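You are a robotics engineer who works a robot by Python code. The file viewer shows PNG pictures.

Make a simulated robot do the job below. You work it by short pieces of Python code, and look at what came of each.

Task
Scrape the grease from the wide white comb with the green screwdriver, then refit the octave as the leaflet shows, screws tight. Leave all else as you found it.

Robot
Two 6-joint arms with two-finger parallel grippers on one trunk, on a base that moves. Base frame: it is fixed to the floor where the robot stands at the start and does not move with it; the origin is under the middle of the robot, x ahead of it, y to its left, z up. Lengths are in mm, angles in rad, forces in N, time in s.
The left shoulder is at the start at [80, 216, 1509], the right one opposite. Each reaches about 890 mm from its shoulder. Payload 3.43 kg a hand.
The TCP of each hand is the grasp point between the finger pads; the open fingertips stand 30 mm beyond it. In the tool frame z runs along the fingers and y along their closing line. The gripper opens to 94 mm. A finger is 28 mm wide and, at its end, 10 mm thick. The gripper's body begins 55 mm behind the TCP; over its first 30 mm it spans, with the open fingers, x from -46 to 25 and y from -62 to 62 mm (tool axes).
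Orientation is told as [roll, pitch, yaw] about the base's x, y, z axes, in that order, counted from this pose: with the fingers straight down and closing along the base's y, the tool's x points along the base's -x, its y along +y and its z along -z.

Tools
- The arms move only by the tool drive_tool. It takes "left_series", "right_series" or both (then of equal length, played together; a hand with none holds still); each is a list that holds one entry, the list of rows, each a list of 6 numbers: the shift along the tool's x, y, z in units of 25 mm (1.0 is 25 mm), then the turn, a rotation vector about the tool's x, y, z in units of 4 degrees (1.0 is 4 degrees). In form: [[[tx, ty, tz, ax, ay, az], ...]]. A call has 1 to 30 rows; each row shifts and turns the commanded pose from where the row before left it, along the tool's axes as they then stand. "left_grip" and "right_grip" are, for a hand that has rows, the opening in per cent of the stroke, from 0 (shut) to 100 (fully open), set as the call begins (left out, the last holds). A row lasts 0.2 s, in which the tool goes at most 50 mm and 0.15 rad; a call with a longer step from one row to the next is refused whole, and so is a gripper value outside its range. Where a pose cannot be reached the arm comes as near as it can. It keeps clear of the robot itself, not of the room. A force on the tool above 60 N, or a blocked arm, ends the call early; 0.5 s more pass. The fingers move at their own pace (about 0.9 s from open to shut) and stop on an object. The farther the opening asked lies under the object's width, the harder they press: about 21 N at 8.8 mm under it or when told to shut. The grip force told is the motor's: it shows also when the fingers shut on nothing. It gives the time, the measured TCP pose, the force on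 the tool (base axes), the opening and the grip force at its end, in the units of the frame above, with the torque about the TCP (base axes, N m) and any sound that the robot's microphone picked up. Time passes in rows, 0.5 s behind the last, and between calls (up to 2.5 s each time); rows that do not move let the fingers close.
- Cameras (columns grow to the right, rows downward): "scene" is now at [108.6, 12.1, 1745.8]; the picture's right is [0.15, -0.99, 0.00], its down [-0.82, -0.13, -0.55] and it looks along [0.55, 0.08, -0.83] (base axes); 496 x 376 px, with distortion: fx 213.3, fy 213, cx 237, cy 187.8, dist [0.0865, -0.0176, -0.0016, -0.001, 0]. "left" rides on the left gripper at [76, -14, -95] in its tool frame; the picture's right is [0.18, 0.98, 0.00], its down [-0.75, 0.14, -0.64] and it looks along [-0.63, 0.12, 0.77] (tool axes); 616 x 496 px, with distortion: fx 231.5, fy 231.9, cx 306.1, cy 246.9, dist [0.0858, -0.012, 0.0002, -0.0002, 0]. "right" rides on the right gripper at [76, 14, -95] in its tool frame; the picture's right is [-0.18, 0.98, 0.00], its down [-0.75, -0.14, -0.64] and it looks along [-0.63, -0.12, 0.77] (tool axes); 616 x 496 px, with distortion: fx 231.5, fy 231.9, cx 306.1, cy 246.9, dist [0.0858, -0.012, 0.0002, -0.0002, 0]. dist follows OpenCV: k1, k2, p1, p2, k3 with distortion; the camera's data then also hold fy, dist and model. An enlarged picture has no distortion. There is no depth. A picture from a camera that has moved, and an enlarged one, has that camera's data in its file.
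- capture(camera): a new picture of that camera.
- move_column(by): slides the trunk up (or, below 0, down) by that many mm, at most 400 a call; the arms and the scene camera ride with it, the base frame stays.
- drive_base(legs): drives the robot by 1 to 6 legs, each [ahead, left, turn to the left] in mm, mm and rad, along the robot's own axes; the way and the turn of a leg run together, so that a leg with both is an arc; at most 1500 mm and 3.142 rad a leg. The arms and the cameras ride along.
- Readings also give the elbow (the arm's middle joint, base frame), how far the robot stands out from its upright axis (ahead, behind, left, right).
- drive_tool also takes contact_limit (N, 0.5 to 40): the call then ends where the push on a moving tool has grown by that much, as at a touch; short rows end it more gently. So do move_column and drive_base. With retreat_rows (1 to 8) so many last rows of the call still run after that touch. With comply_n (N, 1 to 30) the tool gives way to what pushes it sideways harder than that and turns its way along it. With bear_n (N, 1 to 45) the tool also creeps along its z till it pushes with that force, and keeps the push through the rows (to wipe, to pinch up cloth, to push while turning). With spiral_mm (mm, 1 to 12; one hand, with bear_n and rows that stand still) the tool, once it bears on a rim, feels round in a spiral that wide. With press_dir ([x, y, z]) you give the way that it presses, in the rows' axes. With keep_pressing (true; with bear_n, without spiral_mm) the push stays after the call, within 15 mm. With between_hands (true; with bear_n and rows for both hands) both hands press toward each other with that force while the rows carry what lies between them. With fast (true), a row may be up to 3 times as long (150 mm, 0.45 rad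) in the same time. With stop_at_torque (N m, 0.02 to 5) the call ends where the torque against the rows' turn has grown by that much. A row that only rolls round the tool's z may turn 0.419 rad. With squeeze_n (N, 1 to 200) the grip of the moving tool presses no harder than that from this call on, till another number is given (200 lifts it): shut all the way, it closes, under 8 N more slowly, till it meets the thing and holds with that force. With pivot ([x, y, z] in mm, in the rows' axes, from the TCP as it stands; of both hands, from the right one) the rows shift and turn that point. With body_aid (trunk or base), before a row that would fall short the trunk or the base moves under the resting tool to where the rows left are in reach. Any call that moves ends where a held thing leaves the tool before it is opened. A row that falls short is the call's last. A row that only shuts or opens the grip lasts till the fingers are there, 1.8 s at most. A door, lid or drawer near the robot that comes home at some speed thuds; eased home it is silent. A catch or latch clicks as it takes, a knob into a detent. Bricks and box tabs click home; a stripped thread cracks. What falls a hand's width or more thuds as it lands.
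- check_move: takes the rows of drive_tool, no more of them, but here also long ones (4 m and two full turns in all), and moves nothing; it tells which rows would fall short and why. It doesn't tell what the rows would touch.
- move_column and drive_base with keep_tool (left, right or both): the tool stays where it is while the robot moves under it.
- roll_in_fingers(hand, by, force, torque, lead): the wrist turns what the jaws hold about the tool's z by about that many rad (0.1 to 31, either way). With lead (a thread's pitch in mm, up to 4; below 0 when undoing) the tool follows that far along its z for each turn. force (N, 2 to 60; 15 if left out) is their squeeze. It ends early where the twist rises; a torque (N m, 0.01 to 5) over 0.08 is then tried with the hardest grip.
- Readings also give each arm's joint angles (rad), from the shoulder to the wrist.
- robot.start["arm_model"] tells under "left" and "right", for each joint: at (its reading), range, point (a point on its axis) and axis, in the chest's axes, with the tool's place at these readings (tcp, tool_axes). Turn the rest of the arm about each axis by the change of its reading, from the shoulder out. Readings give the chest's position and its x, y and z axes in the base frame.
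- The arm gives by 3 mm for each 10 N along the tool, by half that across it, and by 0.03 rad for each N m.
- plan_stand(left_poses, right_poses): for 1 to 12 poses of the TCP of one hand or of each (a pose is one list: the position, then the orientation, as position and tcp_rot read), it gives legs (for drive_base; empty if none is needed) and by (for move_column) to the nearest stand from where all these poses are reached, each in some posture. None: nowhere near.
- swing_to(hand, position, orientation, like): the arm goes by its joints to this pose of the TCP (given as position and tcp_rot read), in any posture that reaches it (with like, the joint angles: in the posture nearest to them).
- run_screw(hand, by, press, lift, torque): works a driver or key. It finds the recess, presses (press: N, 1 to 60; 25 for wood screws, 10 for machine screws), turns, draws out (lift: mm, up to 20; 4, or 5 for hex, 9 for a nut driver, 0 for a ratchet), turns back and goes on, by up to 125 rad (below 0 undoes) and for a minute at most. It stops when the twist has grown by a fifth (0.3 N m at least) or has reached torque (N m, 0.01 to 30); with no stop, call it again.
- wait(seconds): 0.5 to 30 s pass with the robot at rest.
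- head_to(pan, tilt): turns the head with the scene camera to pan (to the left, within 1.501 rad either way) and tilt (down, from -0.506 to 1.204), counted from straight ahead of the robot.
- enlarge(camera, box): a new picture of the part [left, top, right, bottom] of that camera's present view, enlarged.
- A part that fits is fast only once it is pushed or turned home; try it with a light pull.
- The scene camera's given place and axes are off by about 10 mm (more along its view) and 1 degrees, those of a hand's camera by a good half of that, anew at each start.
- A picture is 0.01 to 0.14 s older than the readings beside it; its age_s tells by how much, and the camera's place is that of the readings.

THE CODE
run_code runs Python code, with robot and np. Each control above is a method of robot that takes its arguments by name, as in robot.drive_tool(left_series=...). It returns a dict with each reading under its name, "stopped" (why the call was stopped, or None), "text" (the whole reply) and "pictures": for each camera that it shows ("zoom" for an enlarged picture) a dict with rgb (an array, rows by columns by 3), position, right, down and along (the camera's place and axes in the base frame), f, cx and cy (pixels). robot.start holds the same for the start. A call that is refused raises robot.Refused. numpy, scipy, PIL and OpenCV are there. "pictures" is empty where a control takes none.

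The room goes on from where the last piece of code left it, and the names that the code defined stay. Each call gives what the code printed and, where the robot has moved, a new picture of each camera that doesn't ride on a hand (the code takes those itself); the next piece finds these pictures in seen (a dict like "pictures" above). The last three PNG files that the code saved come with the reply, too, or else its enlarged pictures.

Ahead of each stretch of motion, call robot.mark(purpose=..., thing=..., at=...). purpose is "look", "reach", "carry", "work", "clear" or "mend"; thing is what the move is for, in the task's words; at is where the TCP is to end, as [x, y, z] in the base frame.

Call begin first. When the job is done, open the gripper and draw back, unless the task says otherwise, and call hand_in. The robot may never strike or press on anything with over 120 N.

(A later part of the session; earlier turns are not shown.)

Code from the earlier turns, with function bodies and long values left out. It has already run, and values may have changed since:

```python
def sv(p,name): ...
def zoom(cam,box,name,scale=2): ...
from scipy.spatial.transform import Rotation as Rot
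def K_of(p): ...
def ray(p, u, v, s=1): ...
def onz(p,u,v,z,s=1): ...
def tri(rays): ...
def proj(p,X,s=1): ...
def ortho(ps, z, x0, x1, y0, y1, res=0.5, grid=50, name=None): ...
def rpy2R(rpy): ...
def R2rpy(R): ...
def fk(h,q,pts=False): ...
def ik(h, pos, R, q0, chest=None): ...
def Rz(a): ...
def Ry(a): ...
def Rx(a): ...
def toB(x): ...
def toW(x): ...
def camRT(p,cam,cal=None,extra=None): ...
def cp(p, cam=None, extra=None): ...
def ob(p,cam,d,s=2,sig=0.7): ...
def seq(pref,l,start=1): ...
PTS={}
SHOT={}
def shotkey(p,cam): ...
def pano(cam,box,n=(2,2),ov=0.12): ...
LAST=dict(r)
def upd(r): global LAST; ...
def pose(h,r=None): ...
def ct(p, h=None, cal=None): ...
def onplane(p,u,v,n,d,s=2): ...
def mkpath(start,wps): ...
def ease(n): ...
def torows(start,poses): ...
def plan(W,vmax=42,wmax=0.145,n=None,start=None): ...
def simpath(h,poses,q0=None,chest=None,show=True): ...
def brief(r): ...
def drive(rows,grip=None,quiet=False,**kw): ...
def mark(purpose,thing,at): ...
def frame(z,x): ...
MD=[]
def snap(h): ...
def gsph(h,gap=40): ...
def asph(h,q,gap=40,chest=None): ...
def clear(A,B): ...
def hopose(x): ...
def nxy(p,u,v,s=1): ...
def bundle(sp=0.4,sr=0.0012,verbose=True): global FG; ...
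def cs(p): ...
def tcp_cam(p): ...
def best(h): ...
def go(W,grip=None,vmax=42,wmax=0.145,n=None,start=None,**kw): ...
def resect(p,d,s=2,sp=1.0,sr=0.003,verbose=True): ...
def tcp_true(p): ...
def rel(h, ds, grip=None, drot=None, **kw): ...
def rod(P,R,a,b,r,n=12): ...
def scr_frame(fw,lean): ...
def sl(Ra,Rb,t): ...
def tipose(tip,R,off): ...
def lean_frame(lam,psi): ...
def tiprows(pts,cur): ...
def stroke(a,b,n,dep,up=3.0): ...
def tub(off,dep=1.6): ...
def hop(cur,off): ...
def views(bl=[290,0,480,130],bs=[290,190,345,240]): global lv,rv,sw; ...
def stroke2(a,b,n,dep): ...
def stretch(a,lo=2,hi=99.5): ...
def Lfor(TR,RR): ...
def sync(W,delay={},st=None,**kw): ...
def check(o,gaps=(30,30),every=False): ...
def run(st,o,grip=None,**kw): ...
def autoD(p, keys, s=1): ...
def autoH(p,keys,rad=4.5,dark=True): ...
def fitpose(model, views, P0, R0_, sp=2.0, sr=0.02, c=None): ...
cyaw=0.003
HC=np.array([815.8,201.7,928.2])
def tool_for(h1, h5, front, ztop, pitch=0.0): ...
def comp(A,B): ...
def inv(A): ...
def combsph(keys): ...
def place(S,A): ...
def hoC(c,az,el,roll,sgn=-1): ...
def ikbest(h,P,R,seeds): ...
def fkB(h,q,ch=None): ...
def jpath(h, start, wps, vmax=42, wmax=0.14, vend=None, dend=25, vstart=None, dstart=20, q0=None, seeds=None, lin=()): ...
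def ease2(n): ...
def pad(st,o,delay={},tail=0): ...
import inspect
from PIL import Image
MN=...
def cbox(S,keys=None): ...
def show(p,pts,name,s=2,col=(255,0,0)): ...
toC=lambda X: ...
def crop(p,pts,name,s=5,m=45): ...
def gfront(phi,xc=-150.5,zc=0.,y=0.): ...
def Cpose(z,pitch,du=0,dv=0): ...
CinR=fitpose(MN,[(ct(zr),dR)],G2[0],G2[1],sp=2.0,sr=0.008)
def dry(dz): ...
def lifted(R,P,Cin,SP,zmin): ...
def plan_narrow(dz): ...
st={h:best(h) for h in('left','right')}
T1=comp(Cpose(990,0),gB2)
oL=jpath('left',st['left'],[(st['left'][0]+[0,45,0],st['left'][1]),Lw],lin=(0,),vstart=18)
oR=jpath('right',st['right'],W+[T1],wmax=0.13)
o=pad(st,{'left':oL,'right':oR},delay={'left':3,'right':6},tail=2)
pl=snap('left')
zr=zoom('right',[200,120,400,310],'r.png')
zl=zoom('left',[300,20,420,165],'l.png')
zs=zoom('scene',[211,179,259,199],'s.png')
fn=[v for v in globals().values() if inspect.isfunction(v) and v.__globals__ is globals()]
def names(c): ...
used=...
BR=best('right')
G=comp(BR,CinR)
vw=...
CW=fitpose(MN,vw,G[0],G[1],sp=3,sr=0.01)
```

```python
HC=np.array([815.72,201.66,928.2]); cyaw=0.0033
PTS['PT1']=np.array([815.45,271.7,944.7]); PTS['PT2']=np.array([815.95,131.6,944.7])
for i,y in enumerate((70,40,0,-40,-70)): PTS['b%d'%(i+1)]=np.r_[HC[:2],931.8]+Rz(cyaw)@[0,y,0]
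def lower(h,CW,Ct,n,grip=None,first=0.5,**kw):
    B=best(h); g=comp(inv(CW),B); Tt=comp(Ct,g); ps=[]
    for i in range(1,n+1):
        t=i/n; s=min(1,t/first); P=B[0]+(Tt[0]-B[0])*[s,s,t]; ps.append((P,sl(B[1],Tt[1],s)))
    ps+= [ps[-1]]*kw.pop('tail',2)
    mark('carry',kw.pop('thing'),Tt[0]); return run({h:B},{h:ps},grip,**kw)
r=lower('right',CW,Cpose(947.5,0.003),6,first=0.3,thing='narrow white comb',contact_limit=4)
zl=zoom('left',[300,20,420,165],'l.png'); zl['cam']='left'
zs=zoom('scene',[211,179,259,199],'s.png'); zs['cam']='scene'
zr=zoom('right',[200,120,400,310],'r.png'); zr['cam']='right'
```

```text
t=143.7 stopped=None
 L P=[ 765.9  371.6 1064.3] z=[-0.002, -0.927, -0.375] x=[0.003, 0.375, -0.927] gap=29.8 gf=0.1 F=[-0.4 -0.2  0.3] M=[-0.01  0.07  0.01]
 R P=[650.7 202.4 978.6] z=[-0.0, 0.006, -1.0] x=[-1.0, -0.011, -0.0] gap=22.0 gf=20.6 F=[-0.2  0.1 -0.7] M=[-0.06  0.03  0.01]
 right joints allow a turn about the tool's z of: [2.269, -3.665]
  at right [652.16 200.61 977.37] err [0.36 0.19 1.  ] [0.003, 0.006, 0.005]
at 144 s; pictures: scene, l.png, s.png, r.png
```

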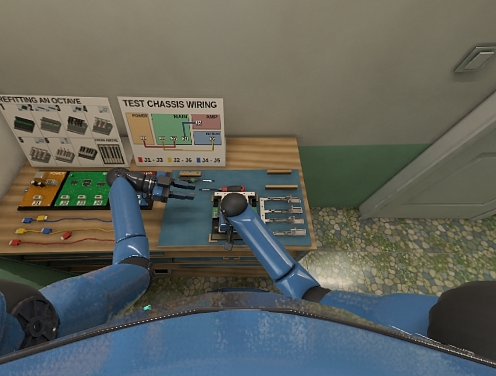

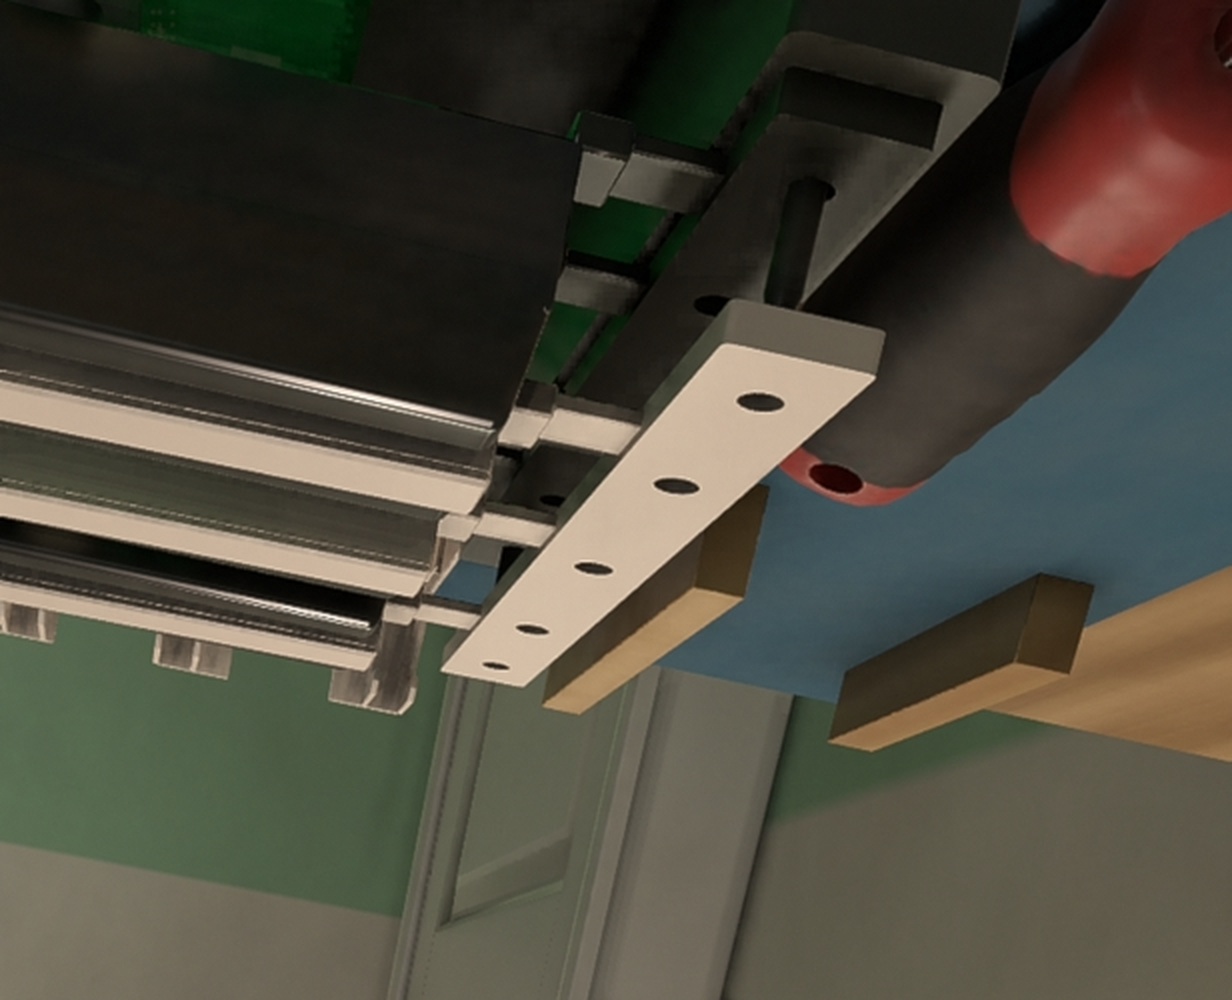

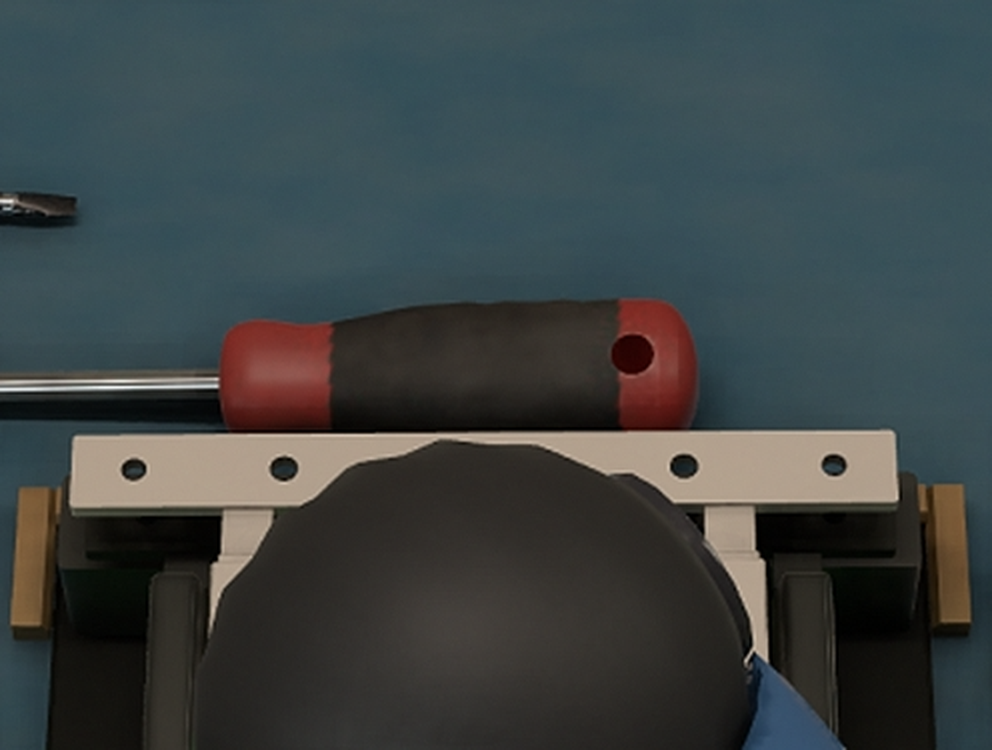

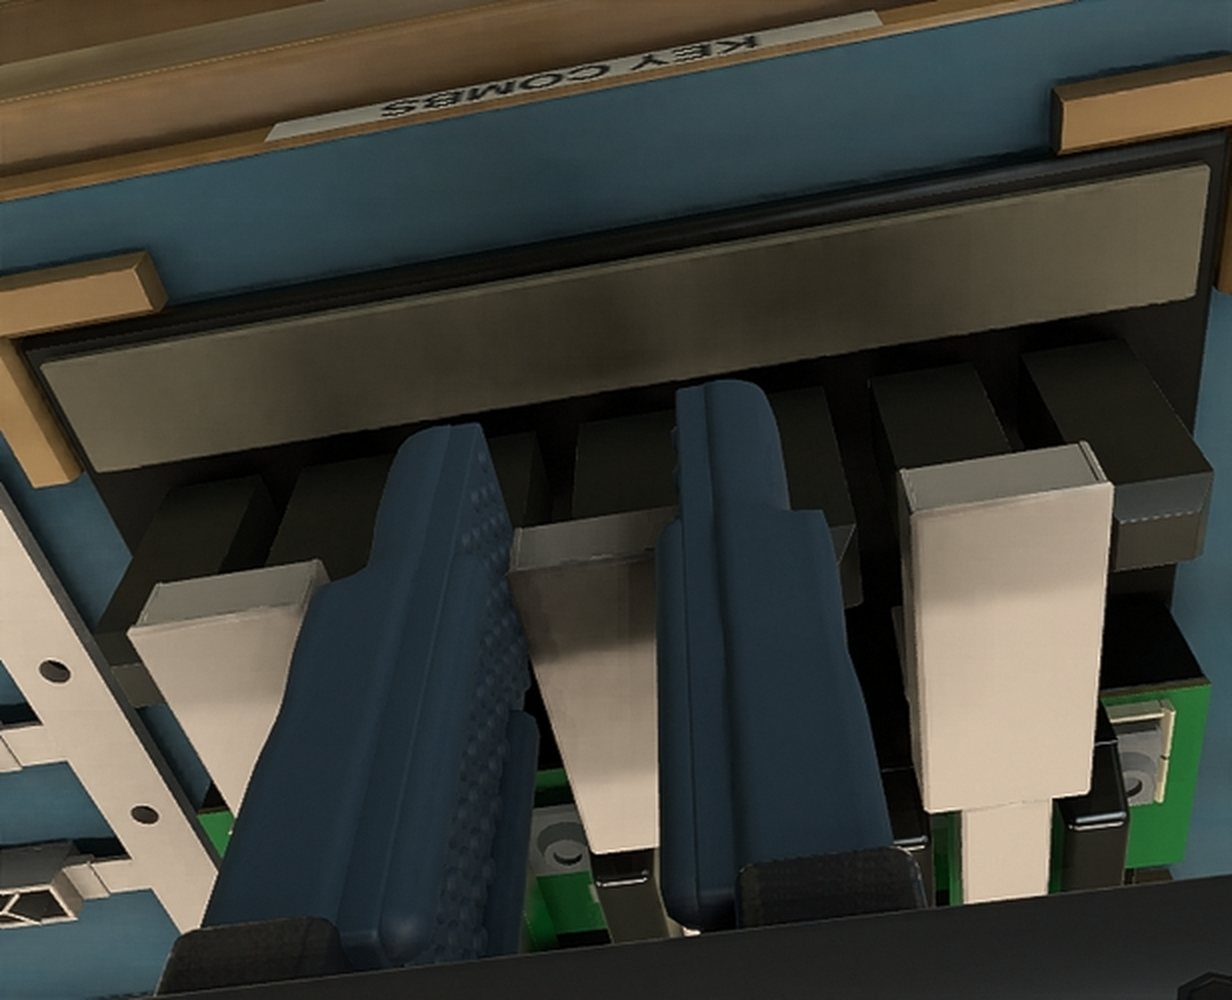

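```python
resect(zl,{'PT1':(773,331),'PT2':(499,627),'b2':(716,306),'b3':(624,418),'b4':(555,501)})
resect(zs,{'PT1':(141,488),'PT2':(837,486),'b1':(145,517),'b5':(834,516)},sp=1.5)
BR=best('right'); G=comp(BR,CinR)
vw=[(cs(zl),{'t1':(760,402),'t2':(676,486),'t3':(593,568),'t4':(532,629),'t5':(495,665)}),(cs(zs),{'t1':(133,469),'t2':(284,468),'t4':(684,466),'t5':(833,465)})]
CW=fitpose(MN,vw,G[0],G[1],sp=3,sr=0.01); print(G[0],CW[0],Rot.from_matrix(CW[1]).as_rotvec()*1000,Rot.from_matrix(G[1]).as_rotvec()*1000)
for k in('N1','N5'): print(k,CW[0]+CW[1]@MN[k])
```

```text
resect [ 0.25 -0.35 -0.3 ] [ 2.46  0.25 -0.53] res [ 0.96  0.34  0.4   0.02 -0.88 -0.08 -0.63 -0.12  0.16 -0.41]
resect [-0.01  0.01  0.09] [-0.05 -0.01 -0.05] res [-0.   -0.06 -0.07 -0.02  0.27  0.1  -0.2  -0.01]
fit [0.02 0.24 0.53] [-2.02 -0.01 -1.21] res [ 0.02  0.15  0.04 -0.06  0.14  0.04  0.02  0.02  0.22  0.12  0.12  0.38
 -0.04  0.43 -0.06  0.45  0.08  0.5 ]
[815.84 202.33 947.93] [815.86 202.56 948.46] [3.06 8.78 7.49] [5.07 8.79 8.71]
N1 [815.33 272.56 948.67]
N5 [816.38 132.57 948.24]
at 144 s; pictures: none, as the robot has not moved
```

```python
r=lower('right',CW,Cpose(931.6,0.003),6,first=0.16,thing='narrow white comb',contact_limit=3)
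zl=zoom('left',[300,20,420,165],'l.png'); zl['cam']='left'
zs=zoom('scene',[211,179,259,199],'s.png'); zs['cam']='scene'
zr=zoom('right',[200,120,400,310],'r.png'); zr['cam']='right'
```

```text
t=145.7 stopped=stopped in row 7 (right hand): the force on the tool changed by as much as was asked; the commanded pose now lies on the row's line, as far along as the tool got
 L P=[ 765.7  371.5 1064.3] z=[-0.002, -0.927, -0.375] x=[0.003, 0.375, -0.927] gap=29.8 gf=0.1 F=[0.6 0.7 0.1] M=[0.   0.   0.01]
 R P=[651.4 201.8 961.3] z=[0.012, -0.001, -1.0] x=[-1.0, -0.003, -0.012] gap=22.0 gf=21.1 F=[-0.9 -0.1  1.1] M=[0.06 0.03 0.  ]
 right joints allow a turn about the tool's z of: [2.269, -3.665] / stopped in row 7 (right hand): the force on the tool changed by as much as was asked; the commanded pose now lies on the row's line, as far along as the tool got
  at right [651.07 201.07 959.35] err [-0.78  0.59 -0.22] [-0.002, -0.005, -0.005]
at 146 s; pictures: scene, l.png, s.png, r.png
```

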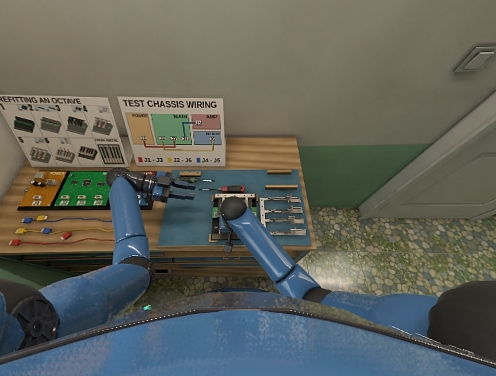

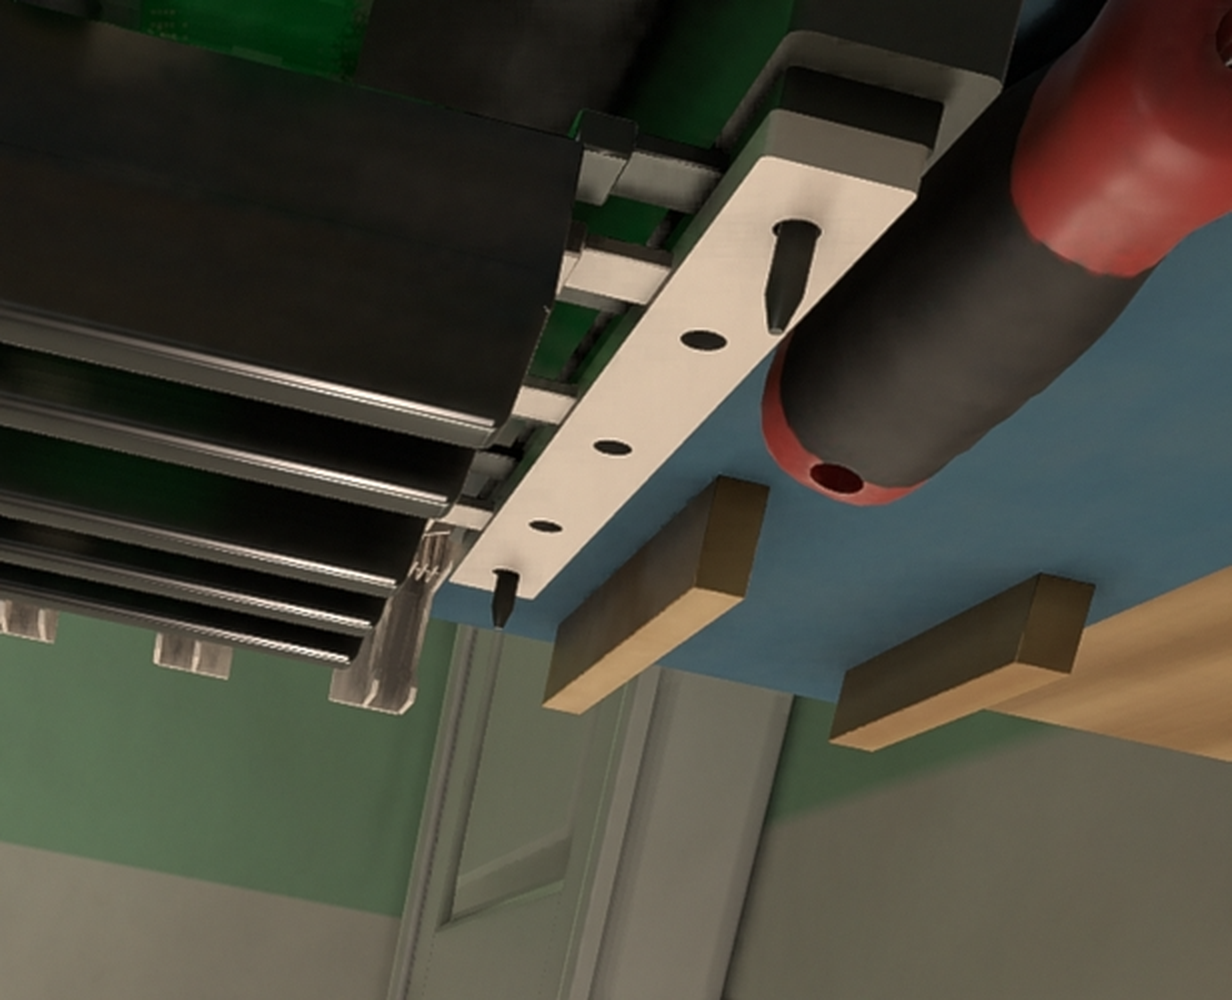

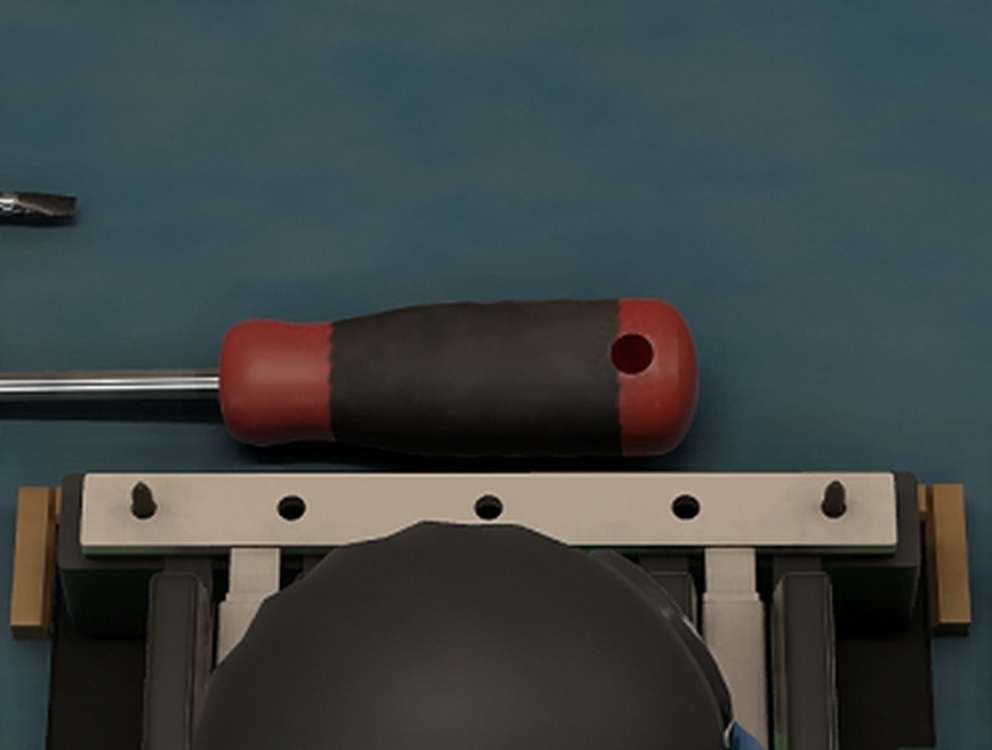

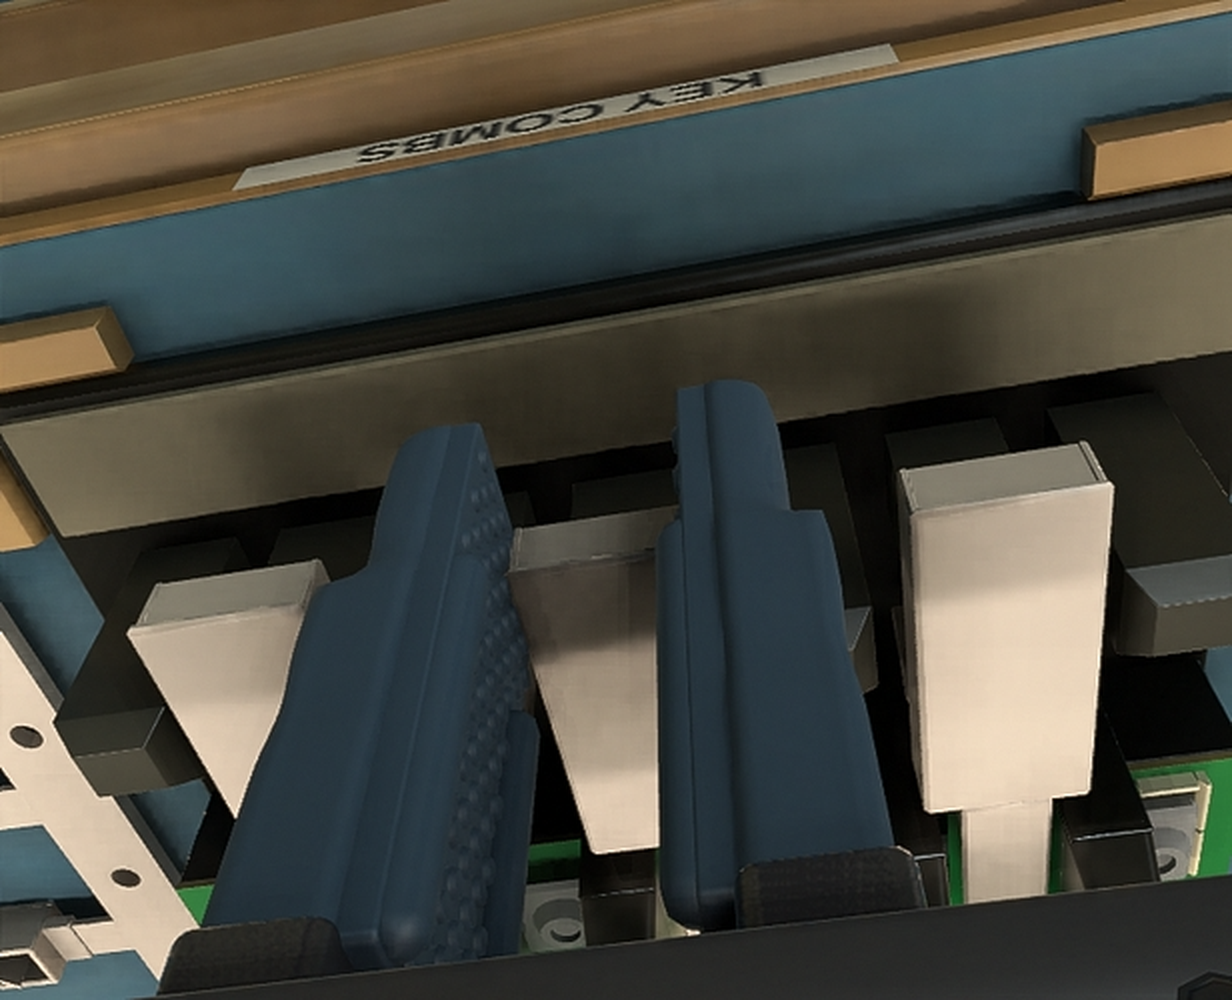

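```python
resect(zl,{'PT1':(776,331),'PT2':(499,627)})
resect(zs,{'PT1':(141,484),'PT2':(837,483)},sp=1.5)
BR=best('right'); G=comp(BR,CinR)
vw=[(cs(zl),{'t2':(703,340),'t3':(612,448),'t4':(545,526)}),(cs(zs),{'t2':(290,508),'t3':(488,507),'t4':(685,507)})]
CW=fitpose(MN,vw,G[0],G[1],sp=3,sr=0.01); print(G[0],CW[0],Rot.from_matrix(CW[1]).as_rotvec()*1000,'head top',G[0]+G[1]@[-150,0,11.3])
zw=zoom('scene',[252,190,308,232],'s.png'); zw['cam']='scene'
SHOT[shotkey(zw,'scene')]=SHOT[shotkey(zs,'scene')]
dW=autoH(zw,['W1','W2','W3','W4','W5'])
for k,uv in dW.items(): print(k,np.round(uv),onz(cs(zw),*uv,900.2,2))
```

```text
resect [ 0.11 -0.54 -0.24] [2.13 0.99 0.13] res [-0.11  0.02  0.23 -0.24]
resect [-0.04  0.14  0.01] [-0.49 -0.15 -0.1 ] res [ 0.04  0.11 -0.06 -0.04]
fit [-0.03  0.88  1.15] [-2.8   0.    0.52] res [-0.02  0.18  0.01 -0.27  0.01  0.01  0.16 -0.1  -0.01  0.04 -0.01  0.03]
[815.07 201.08 931.71] [815.04 201.95 932.86] [-2.48 -2.27 -0.39] head top [665.05 201.21 942.67]
W1 [234. 743.] [670.36  79.66 900.2 ]
W2 [190. 620.] [699.18  87.81 900.2 ]
W3 [189. 451.] [740.64  85.65 900.2 ]
W4 [180. 294.] [780.78  85.55 900.2 ]
W5 [173. 181.] [810.77  85.52 900.2 ]
at 146 s; pictures: s.png
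```

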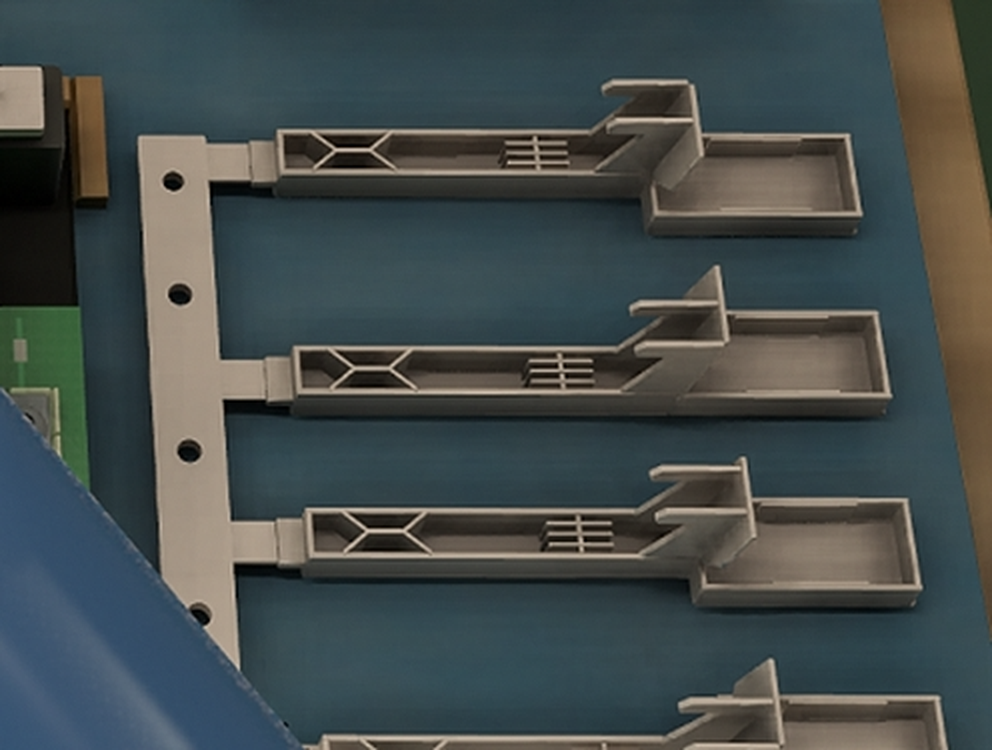

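```python
q=cs(zw)
for nm,uv in dict(a=(292,348),b=(296,394),c=(617,348),d=(622,394),h0=(878,313),h1=(890,396),g0=(907,500),g1=(920,586)).items(): print(nm,onz(q,*uv,903.5,2))
Rw=np.stack([[0,1,0],[1,0,0],[0,0,-1.]],1)
wC0=(np.array([740.75,85.6,900.2]),Rw)
gwA=(np.array([-68,18.3,-23.3]),np.diag([-1.,-1,1]))
gRw=comp(wC0,gwA); print(gRw)
WS=combsph([70.6,23.5,-23.5,-70.6])
st={h:best(h) for h in('left','right')}; Pa,Ra=st['right']
oR=jpath('right',st['right'],[(Pa+[-2,0,38],Ra),(np.array([700,110,1015.]),sl(Ra,gRw[1],0.5)),(gRw[0]+[0,0,48],gRw[1]),gRw],vstart=15,vend=14,dend=25,lin=(0,3))
o=pad(st,{'right':oR,'left':[st['left']]},delay={'right':3},tail=2)
QL,QR=check(o,(30,27))
print([(np.round(A[0]).tolist(),cbox(asph('right',q_,27))[0],round(clear(asph('right',q_,27),place(WS,wC0)))) for A,q_ in zip(o['right'],QR)])
```

```text
a [765.27  60.36 903.5 ]
b [753.54  60.25 903.5 ]
c [765.35 -15.93 903.5 ]
d [753.63 -15.77 903.5 ]
h0 [774.44 -78.46 903.5 ]
h1 [753.2  -78.13 903.5 ]
g0 [727.28 -78.19 903.5 ]
g1 [706.41 -77.99 903.5 ]
(array([759.05,  17.6 , 923.5 ]), array([[ 0., -1.,  0.],
       [-1.,  0.,  0.],
       [ 0.,  0., -1.]]))
left rows 22 worst 0.0 max dq 0.01 end [ 0.39  0.2   0.    1.42  1.18 -1.95 -1.67] | min [ 0.39  0.2   0.    1.42  1.18 -1.95 -1.67] max [ 0.39  0.2   0.    1.42  1.18 -1.95 -1.67]
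right rows 22 worst 0.0 max dq 0.19 end [-0.12  0.11  0.    1.5   0.   -1.61 -1.45] | min [-0.69  0.02  0.    1.5  -0.01 -1.91 -1.45] max [-0.12  0.11  0.    1.89  0.   -1.61  0.69]
clear [95, 95, 95, 95, 96, 103, 112, 124, 137, 151, 167, 184, 200, 218, 236, 256, 275, 275, 275, 276, 276, 276]
[([651.0, 201.0, 959.0], -1, 88), ([651.0, 201.0, 959.0], -1, 88), ([651.0, 201.0, 959.0], -1, 88), ([651.0, 201.0, 967.0], 3, 91), ([650.0, 201.0, 989.0], 17, 102), ([656.0, 190.0, 1007.0], 32, 104), ([665.0, 175.0, 1010.0], 36, 96), ([675.0, 160.0, 1013.0], 34, 89), ([684.0, 144.0, 1014.0], 29, 83), ([692.0, 128.0, 1015.0], 30, 79), ([699.0, 112.0, 1015.0], 34, 77), ([708.0, 96.0, 1015.0], 35, 76), ([718.0, 81.0, 1014.0], 42, 76), ([728.0, 66.0, 1012.0], 53, 74), ([739.0, 50.0, 1009.0], 64, 72), ([750.0, 34.0, 1001.0], 73, 60), ([759.0, 18.0, 977.0], 54, 34), ([759.0, 18.0, 948.0], 25, 14), ([759.0, 18.0, 931.0], 8, 0), ([759.0, 18.0, 924.0], 1, -3), ([759.0, 18.0, 924.0], 1, -3), ([759.0, 18.0, 924.0], 1, -3)]
at 146 s; pictures: none, as the robot has not moved
```

```python
gwA=(np.array([-68,18.7,-23.3]),np.diag([-1.,-1,1])); gRw=comp(wC0,gwA)
oR=jpath('right',st['right'],[(Pa+[-2,0,38],Ra),(np.array([700,110,1012.]),sl(Ra,gRw[1],0.5)),(gRw[0]+[0,0,48],gRw[1]),gRw],vstart=15,vend=14,dend=25,lin=(0,3))
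o=pad(st,{'right':oR},delay={'right':3},tail=2)
mark('reach','wide white comb',gRw[0]); r=run(st,o,grip={'right':28})
pr=snap('right'); Image.fromarray(pr['rgb']).resize((1232,992),Image.LANCZOS).save('r.png')
zs=zoom('scene',[200,185,268,241],'s.png'); zs['cam']='scene'
```

```text
t=150.7 stopped=None
 L P=[ 765.9  371.4 1064.2] z=[-0.002, -0.927, -0.375] x=[0.003, 0.375, -0.927] gap=29.8 gf=0.0 F=[-0.5 -0.1 -0.2] M=[-0.01  0.    0.05]
 R P=[759.4  18.4 925.6] z=[0.001, 0.001, -1.0] x=[0.002, -1.0, -0.001] gap=27.8 gf=0.1 F=[-0.3  0.8 -0.2] M=[0.   0.01 0.05]
 right joints allow a turn about the tool's z of: [4.363, -1.571]
  at right [758.76  19.03 926.63] err [-0.69  1.43  3.13] [0.002, -0.001, 0.001]
right mount by reading [ 75.58  15.29 -96.19] by joints [ 76.72  13.19 -95.66] rot [-1.05 -1.64  1.54] [-1.99 -1.25  1.01]
at 151 s; pictures: scene, r.png, s.png
```

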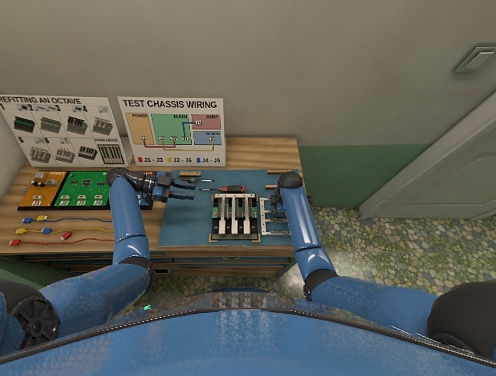

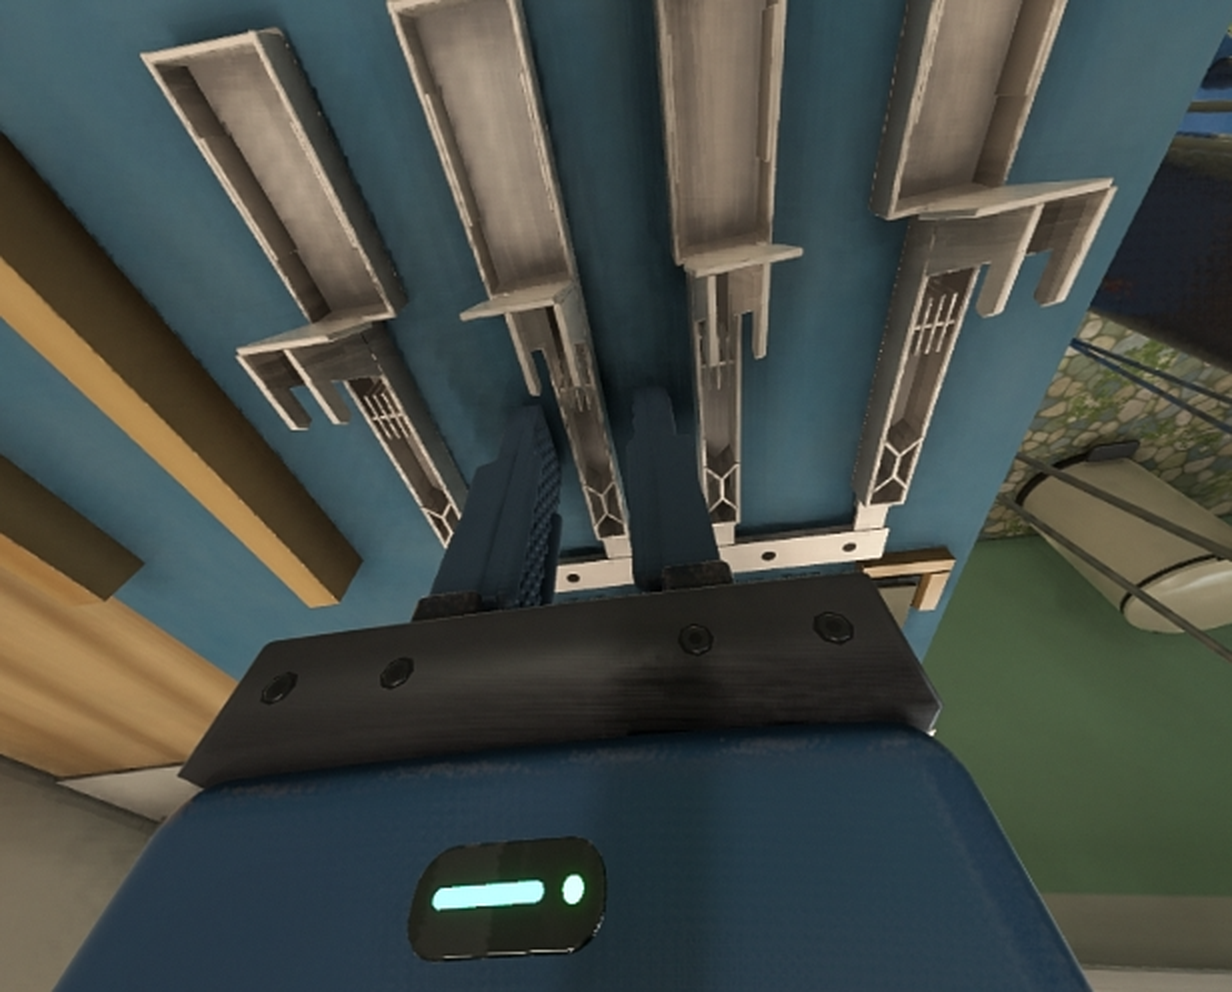

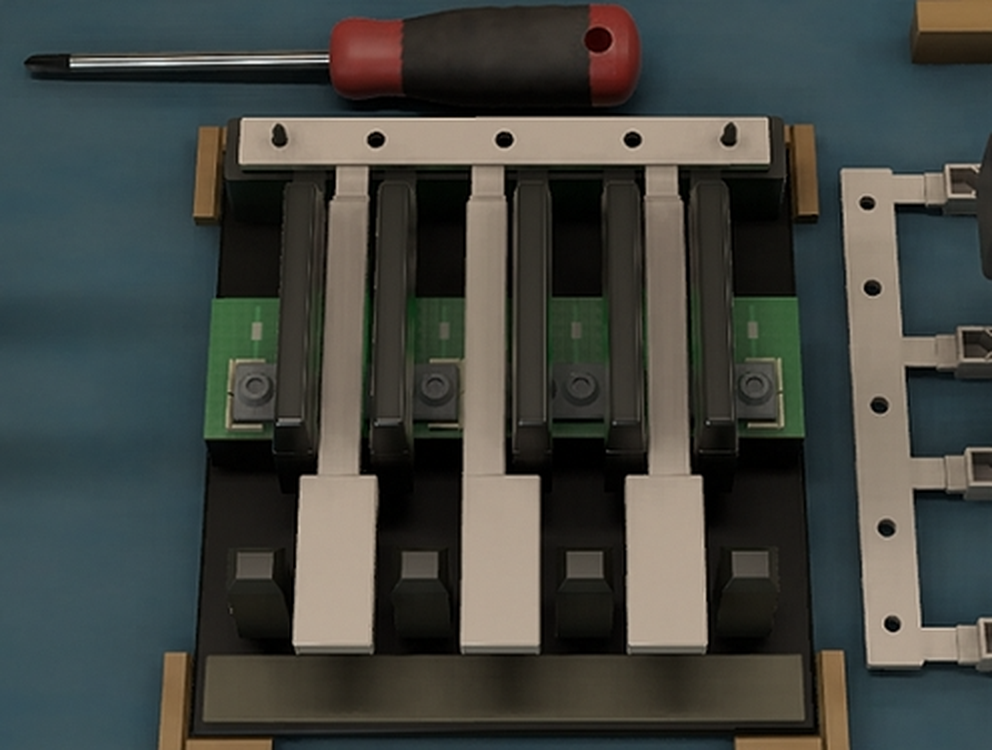

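```python
za=zoom('right',[60,0,310,230],'a.png'); za['cam']='right'
zb=zoom('right',[310,0,570,230],'b.png'); zb['cam']='right'
MW={k:MN[k] for k in('N1','N2','N3','N4','N5','t1','t2','t3','t4','t5')}
for nm,y in (('C',70.65),('E',23.55),('G',-23.55),('B',-70.65)):
    for e,x in (('f',-163.8),('r',-113.5)):
        MW[nm+e+'0']=np.array([x,y-11.1,8.3]); MW[nm+e+'1']=np.array([x,y+11.1,8.3])
for k,m in (('W1','N5'),('W2','N4'),('W3','N3'),('W4','N2'),('W5','N1')): PTS[k]=wC0[0]+wC0[1]@MW[m]
PTS['cC0']=wC0[0]+wC0[1]@[-163.8,81.5,-3.3]
q=cp(pr)
print(proj(q,[PTS[k] for k in('W1','W2','W4','cC0')],2))
for nm,uv in dict(a=(597,537),b=(627,535),Cf=(142,54),Cf2=(255,33),Br=(875,213)).items(): print(nm,onz(q,*uv,903.5,2))
print(tcp_true(pr))
```

```text
[[849.07 543.95]
 [768.89 552.59]
 [575.17 574.92]
 [148.96  58.64]]
a [766.34  61.44 903.5 ]
b [754.85  62.41 903.5 ]
Cf [822.96 -78.89 903.5 ]
Cf2 [801.03 -78.61 903.5 ]
Br [683.7  -30.26 903.5 ]
(array([758.5 ,  19.29, 927.07]), array([[-0., -1.,  0.],
       [-1.,  0.,  0.],
       [-0., -0., -1.]]))
at 151 s; pictures: a.png, b.png
```

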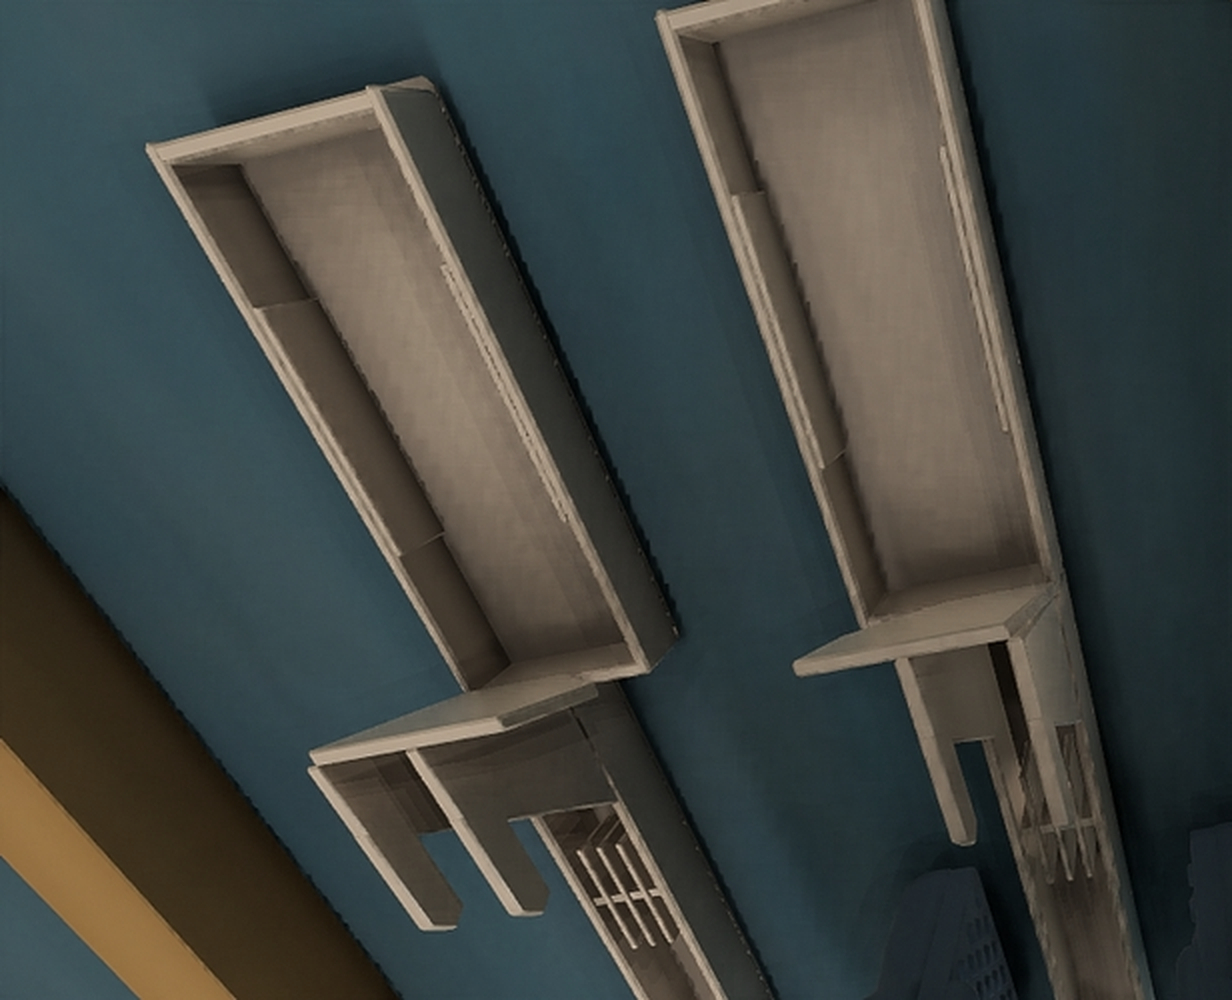

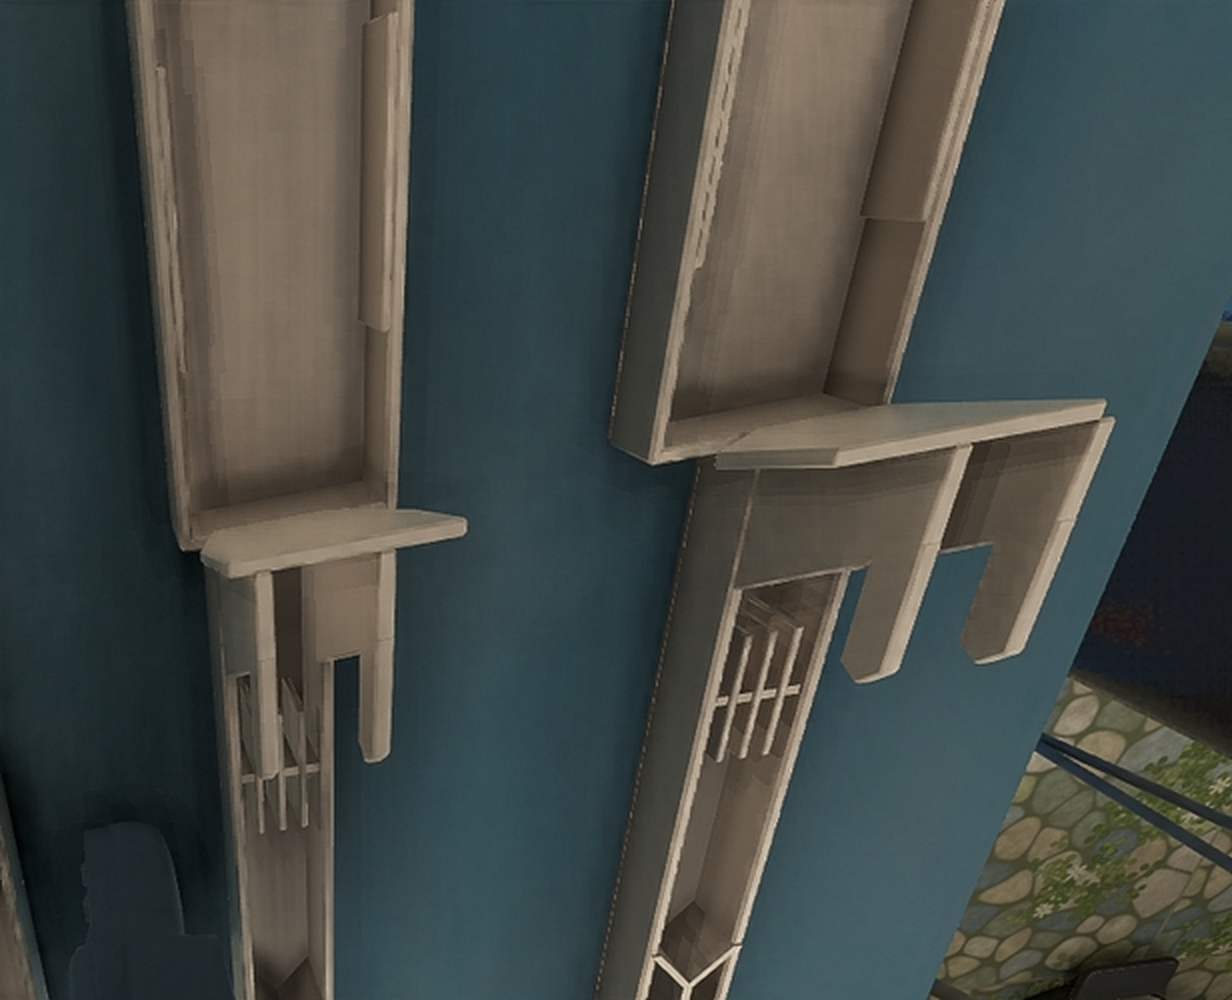

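```python
ims=[]
for k in ['r2a','r2b','r2c','l2a','l2b','l2c','l1a','l1b','l1c','rw','lv','s2c']:
    ims.append(Image.fromarray(globals()[k]['rgb']).resize((462,375)))
W_=Image.new('RGB',(462*4,375*3))
for i,im in enumerate(ims): W_.paste(im,(462*(i%4),375*(i//4)))
W_.save('a.png')
```

```text
at 151 s; pictures: a.png
```

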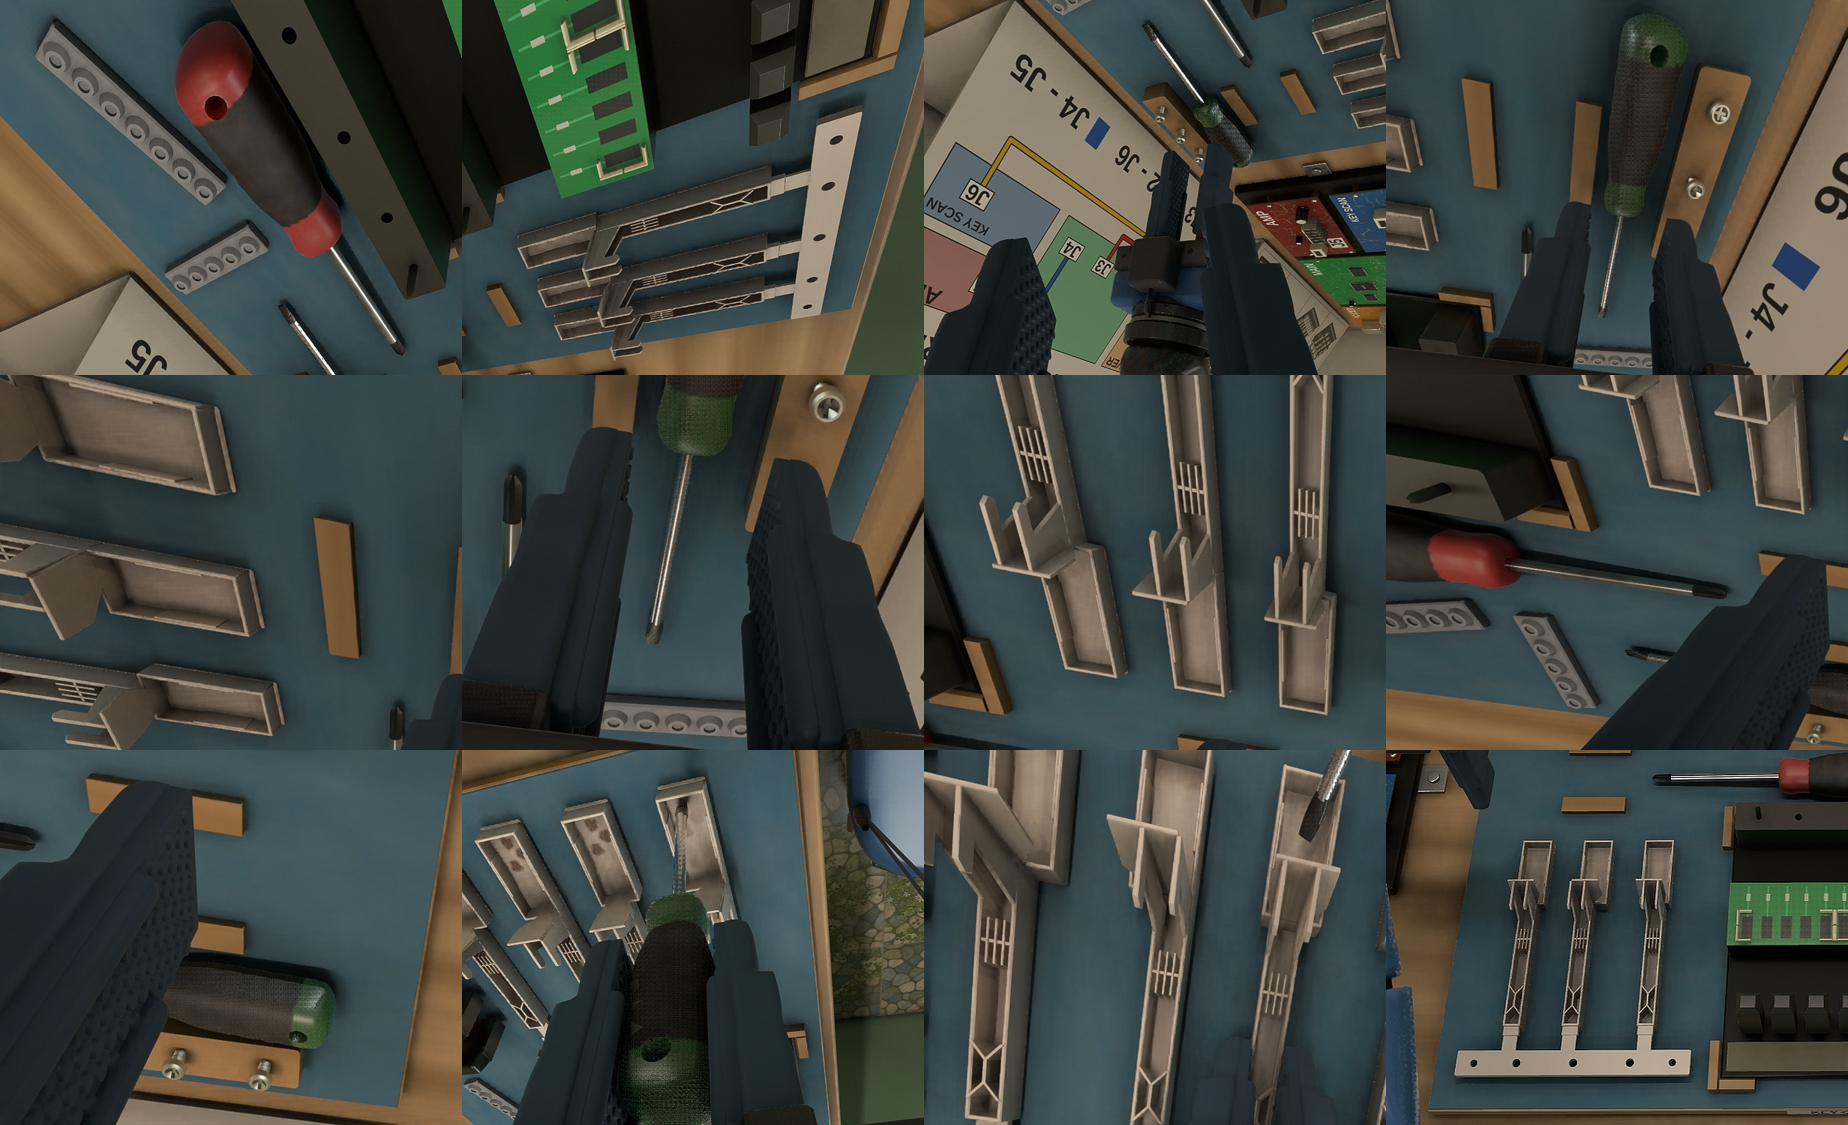

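```python
dW=autoH(pr,['W1','W2','W4']); print(dW)
G=inv(gwA); G=comp(inv(best('right')),wC0)
MW['cC0']=np.array([-163.8,81.75,-3.3]); MW['cC1']=np.array([-163.8,59.55,-3.3]); MW['cB']=np.array([-114.0,-59.55,-3.3]); MW['cE']=np.array([-163.8,34.65,-3.3])
dd={'N5':dW['W1'],'N4':dW['W2'],'N2':dW['W4'],'cC0':(141,53),'cC1':(256,31),'cE':(388,2)}
CinR=fitpose(MW,[(ct(pr),dd)],G[0],G[1],sp=2,sr=0.004)
print('tool in comb',inv(CinR)[0],Rot.from_matrix(inv(CinR)[1]@gwA[1].T).as_rotvec(),'wanted',gwA[0])
```

```text
{'W1': (np.float64(845.0185185185185), np.float64(529.3888888888889)), 'W2': (np.float64(767.1666666666666), np.float64(538.5)), 'W4': (np.float64(573.2619047619048), np.float64(577.6428571428571))}
fit [ 1.25 -0.56  2.58] [36.39 -1.74 -6.44] res [-0.69  3.48 -0.89  6.33  2.79 -8.93  0.33  2.57  0.51 -0.61 -1.33 -2.26]
tool in comb [-65.28  18.55 -28.97] [ 0.04 -0.    0.01] wanted [-68.   18.7 -23.3]
at 151 s; pictures: none, as the robot has not moved
```

```python
dd.update({'N5':(849,547),'N4':(768,555),'N2':(573,578)})
CinR=fitpose(MW,[(ct(pr),dd)],G[0],G[1],sp=2,sr=0.004)
print('tool in comb',inv(CinR)[0],Rot.from_matrix(inv(CinR)[1]@gwA[1].T).as_rotvec(),'wanted',gwA[0])
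```

```text
fit [ 0.55 -0.46 -0.87] [ 1.65 -2.23  4.5 ] res [-0.45  0.02  0.31  0.66  0.44 -0.86 -0.05  0.84 -0.02 -0.45 -0.03 -0.29]
tool in comb [-65.97  17.52 -25.53] [ 0.   -0.   -0.01] wanted [-68.   18.7 -23.3]
at 151 s; pictures: none, as the robot has not moved
```

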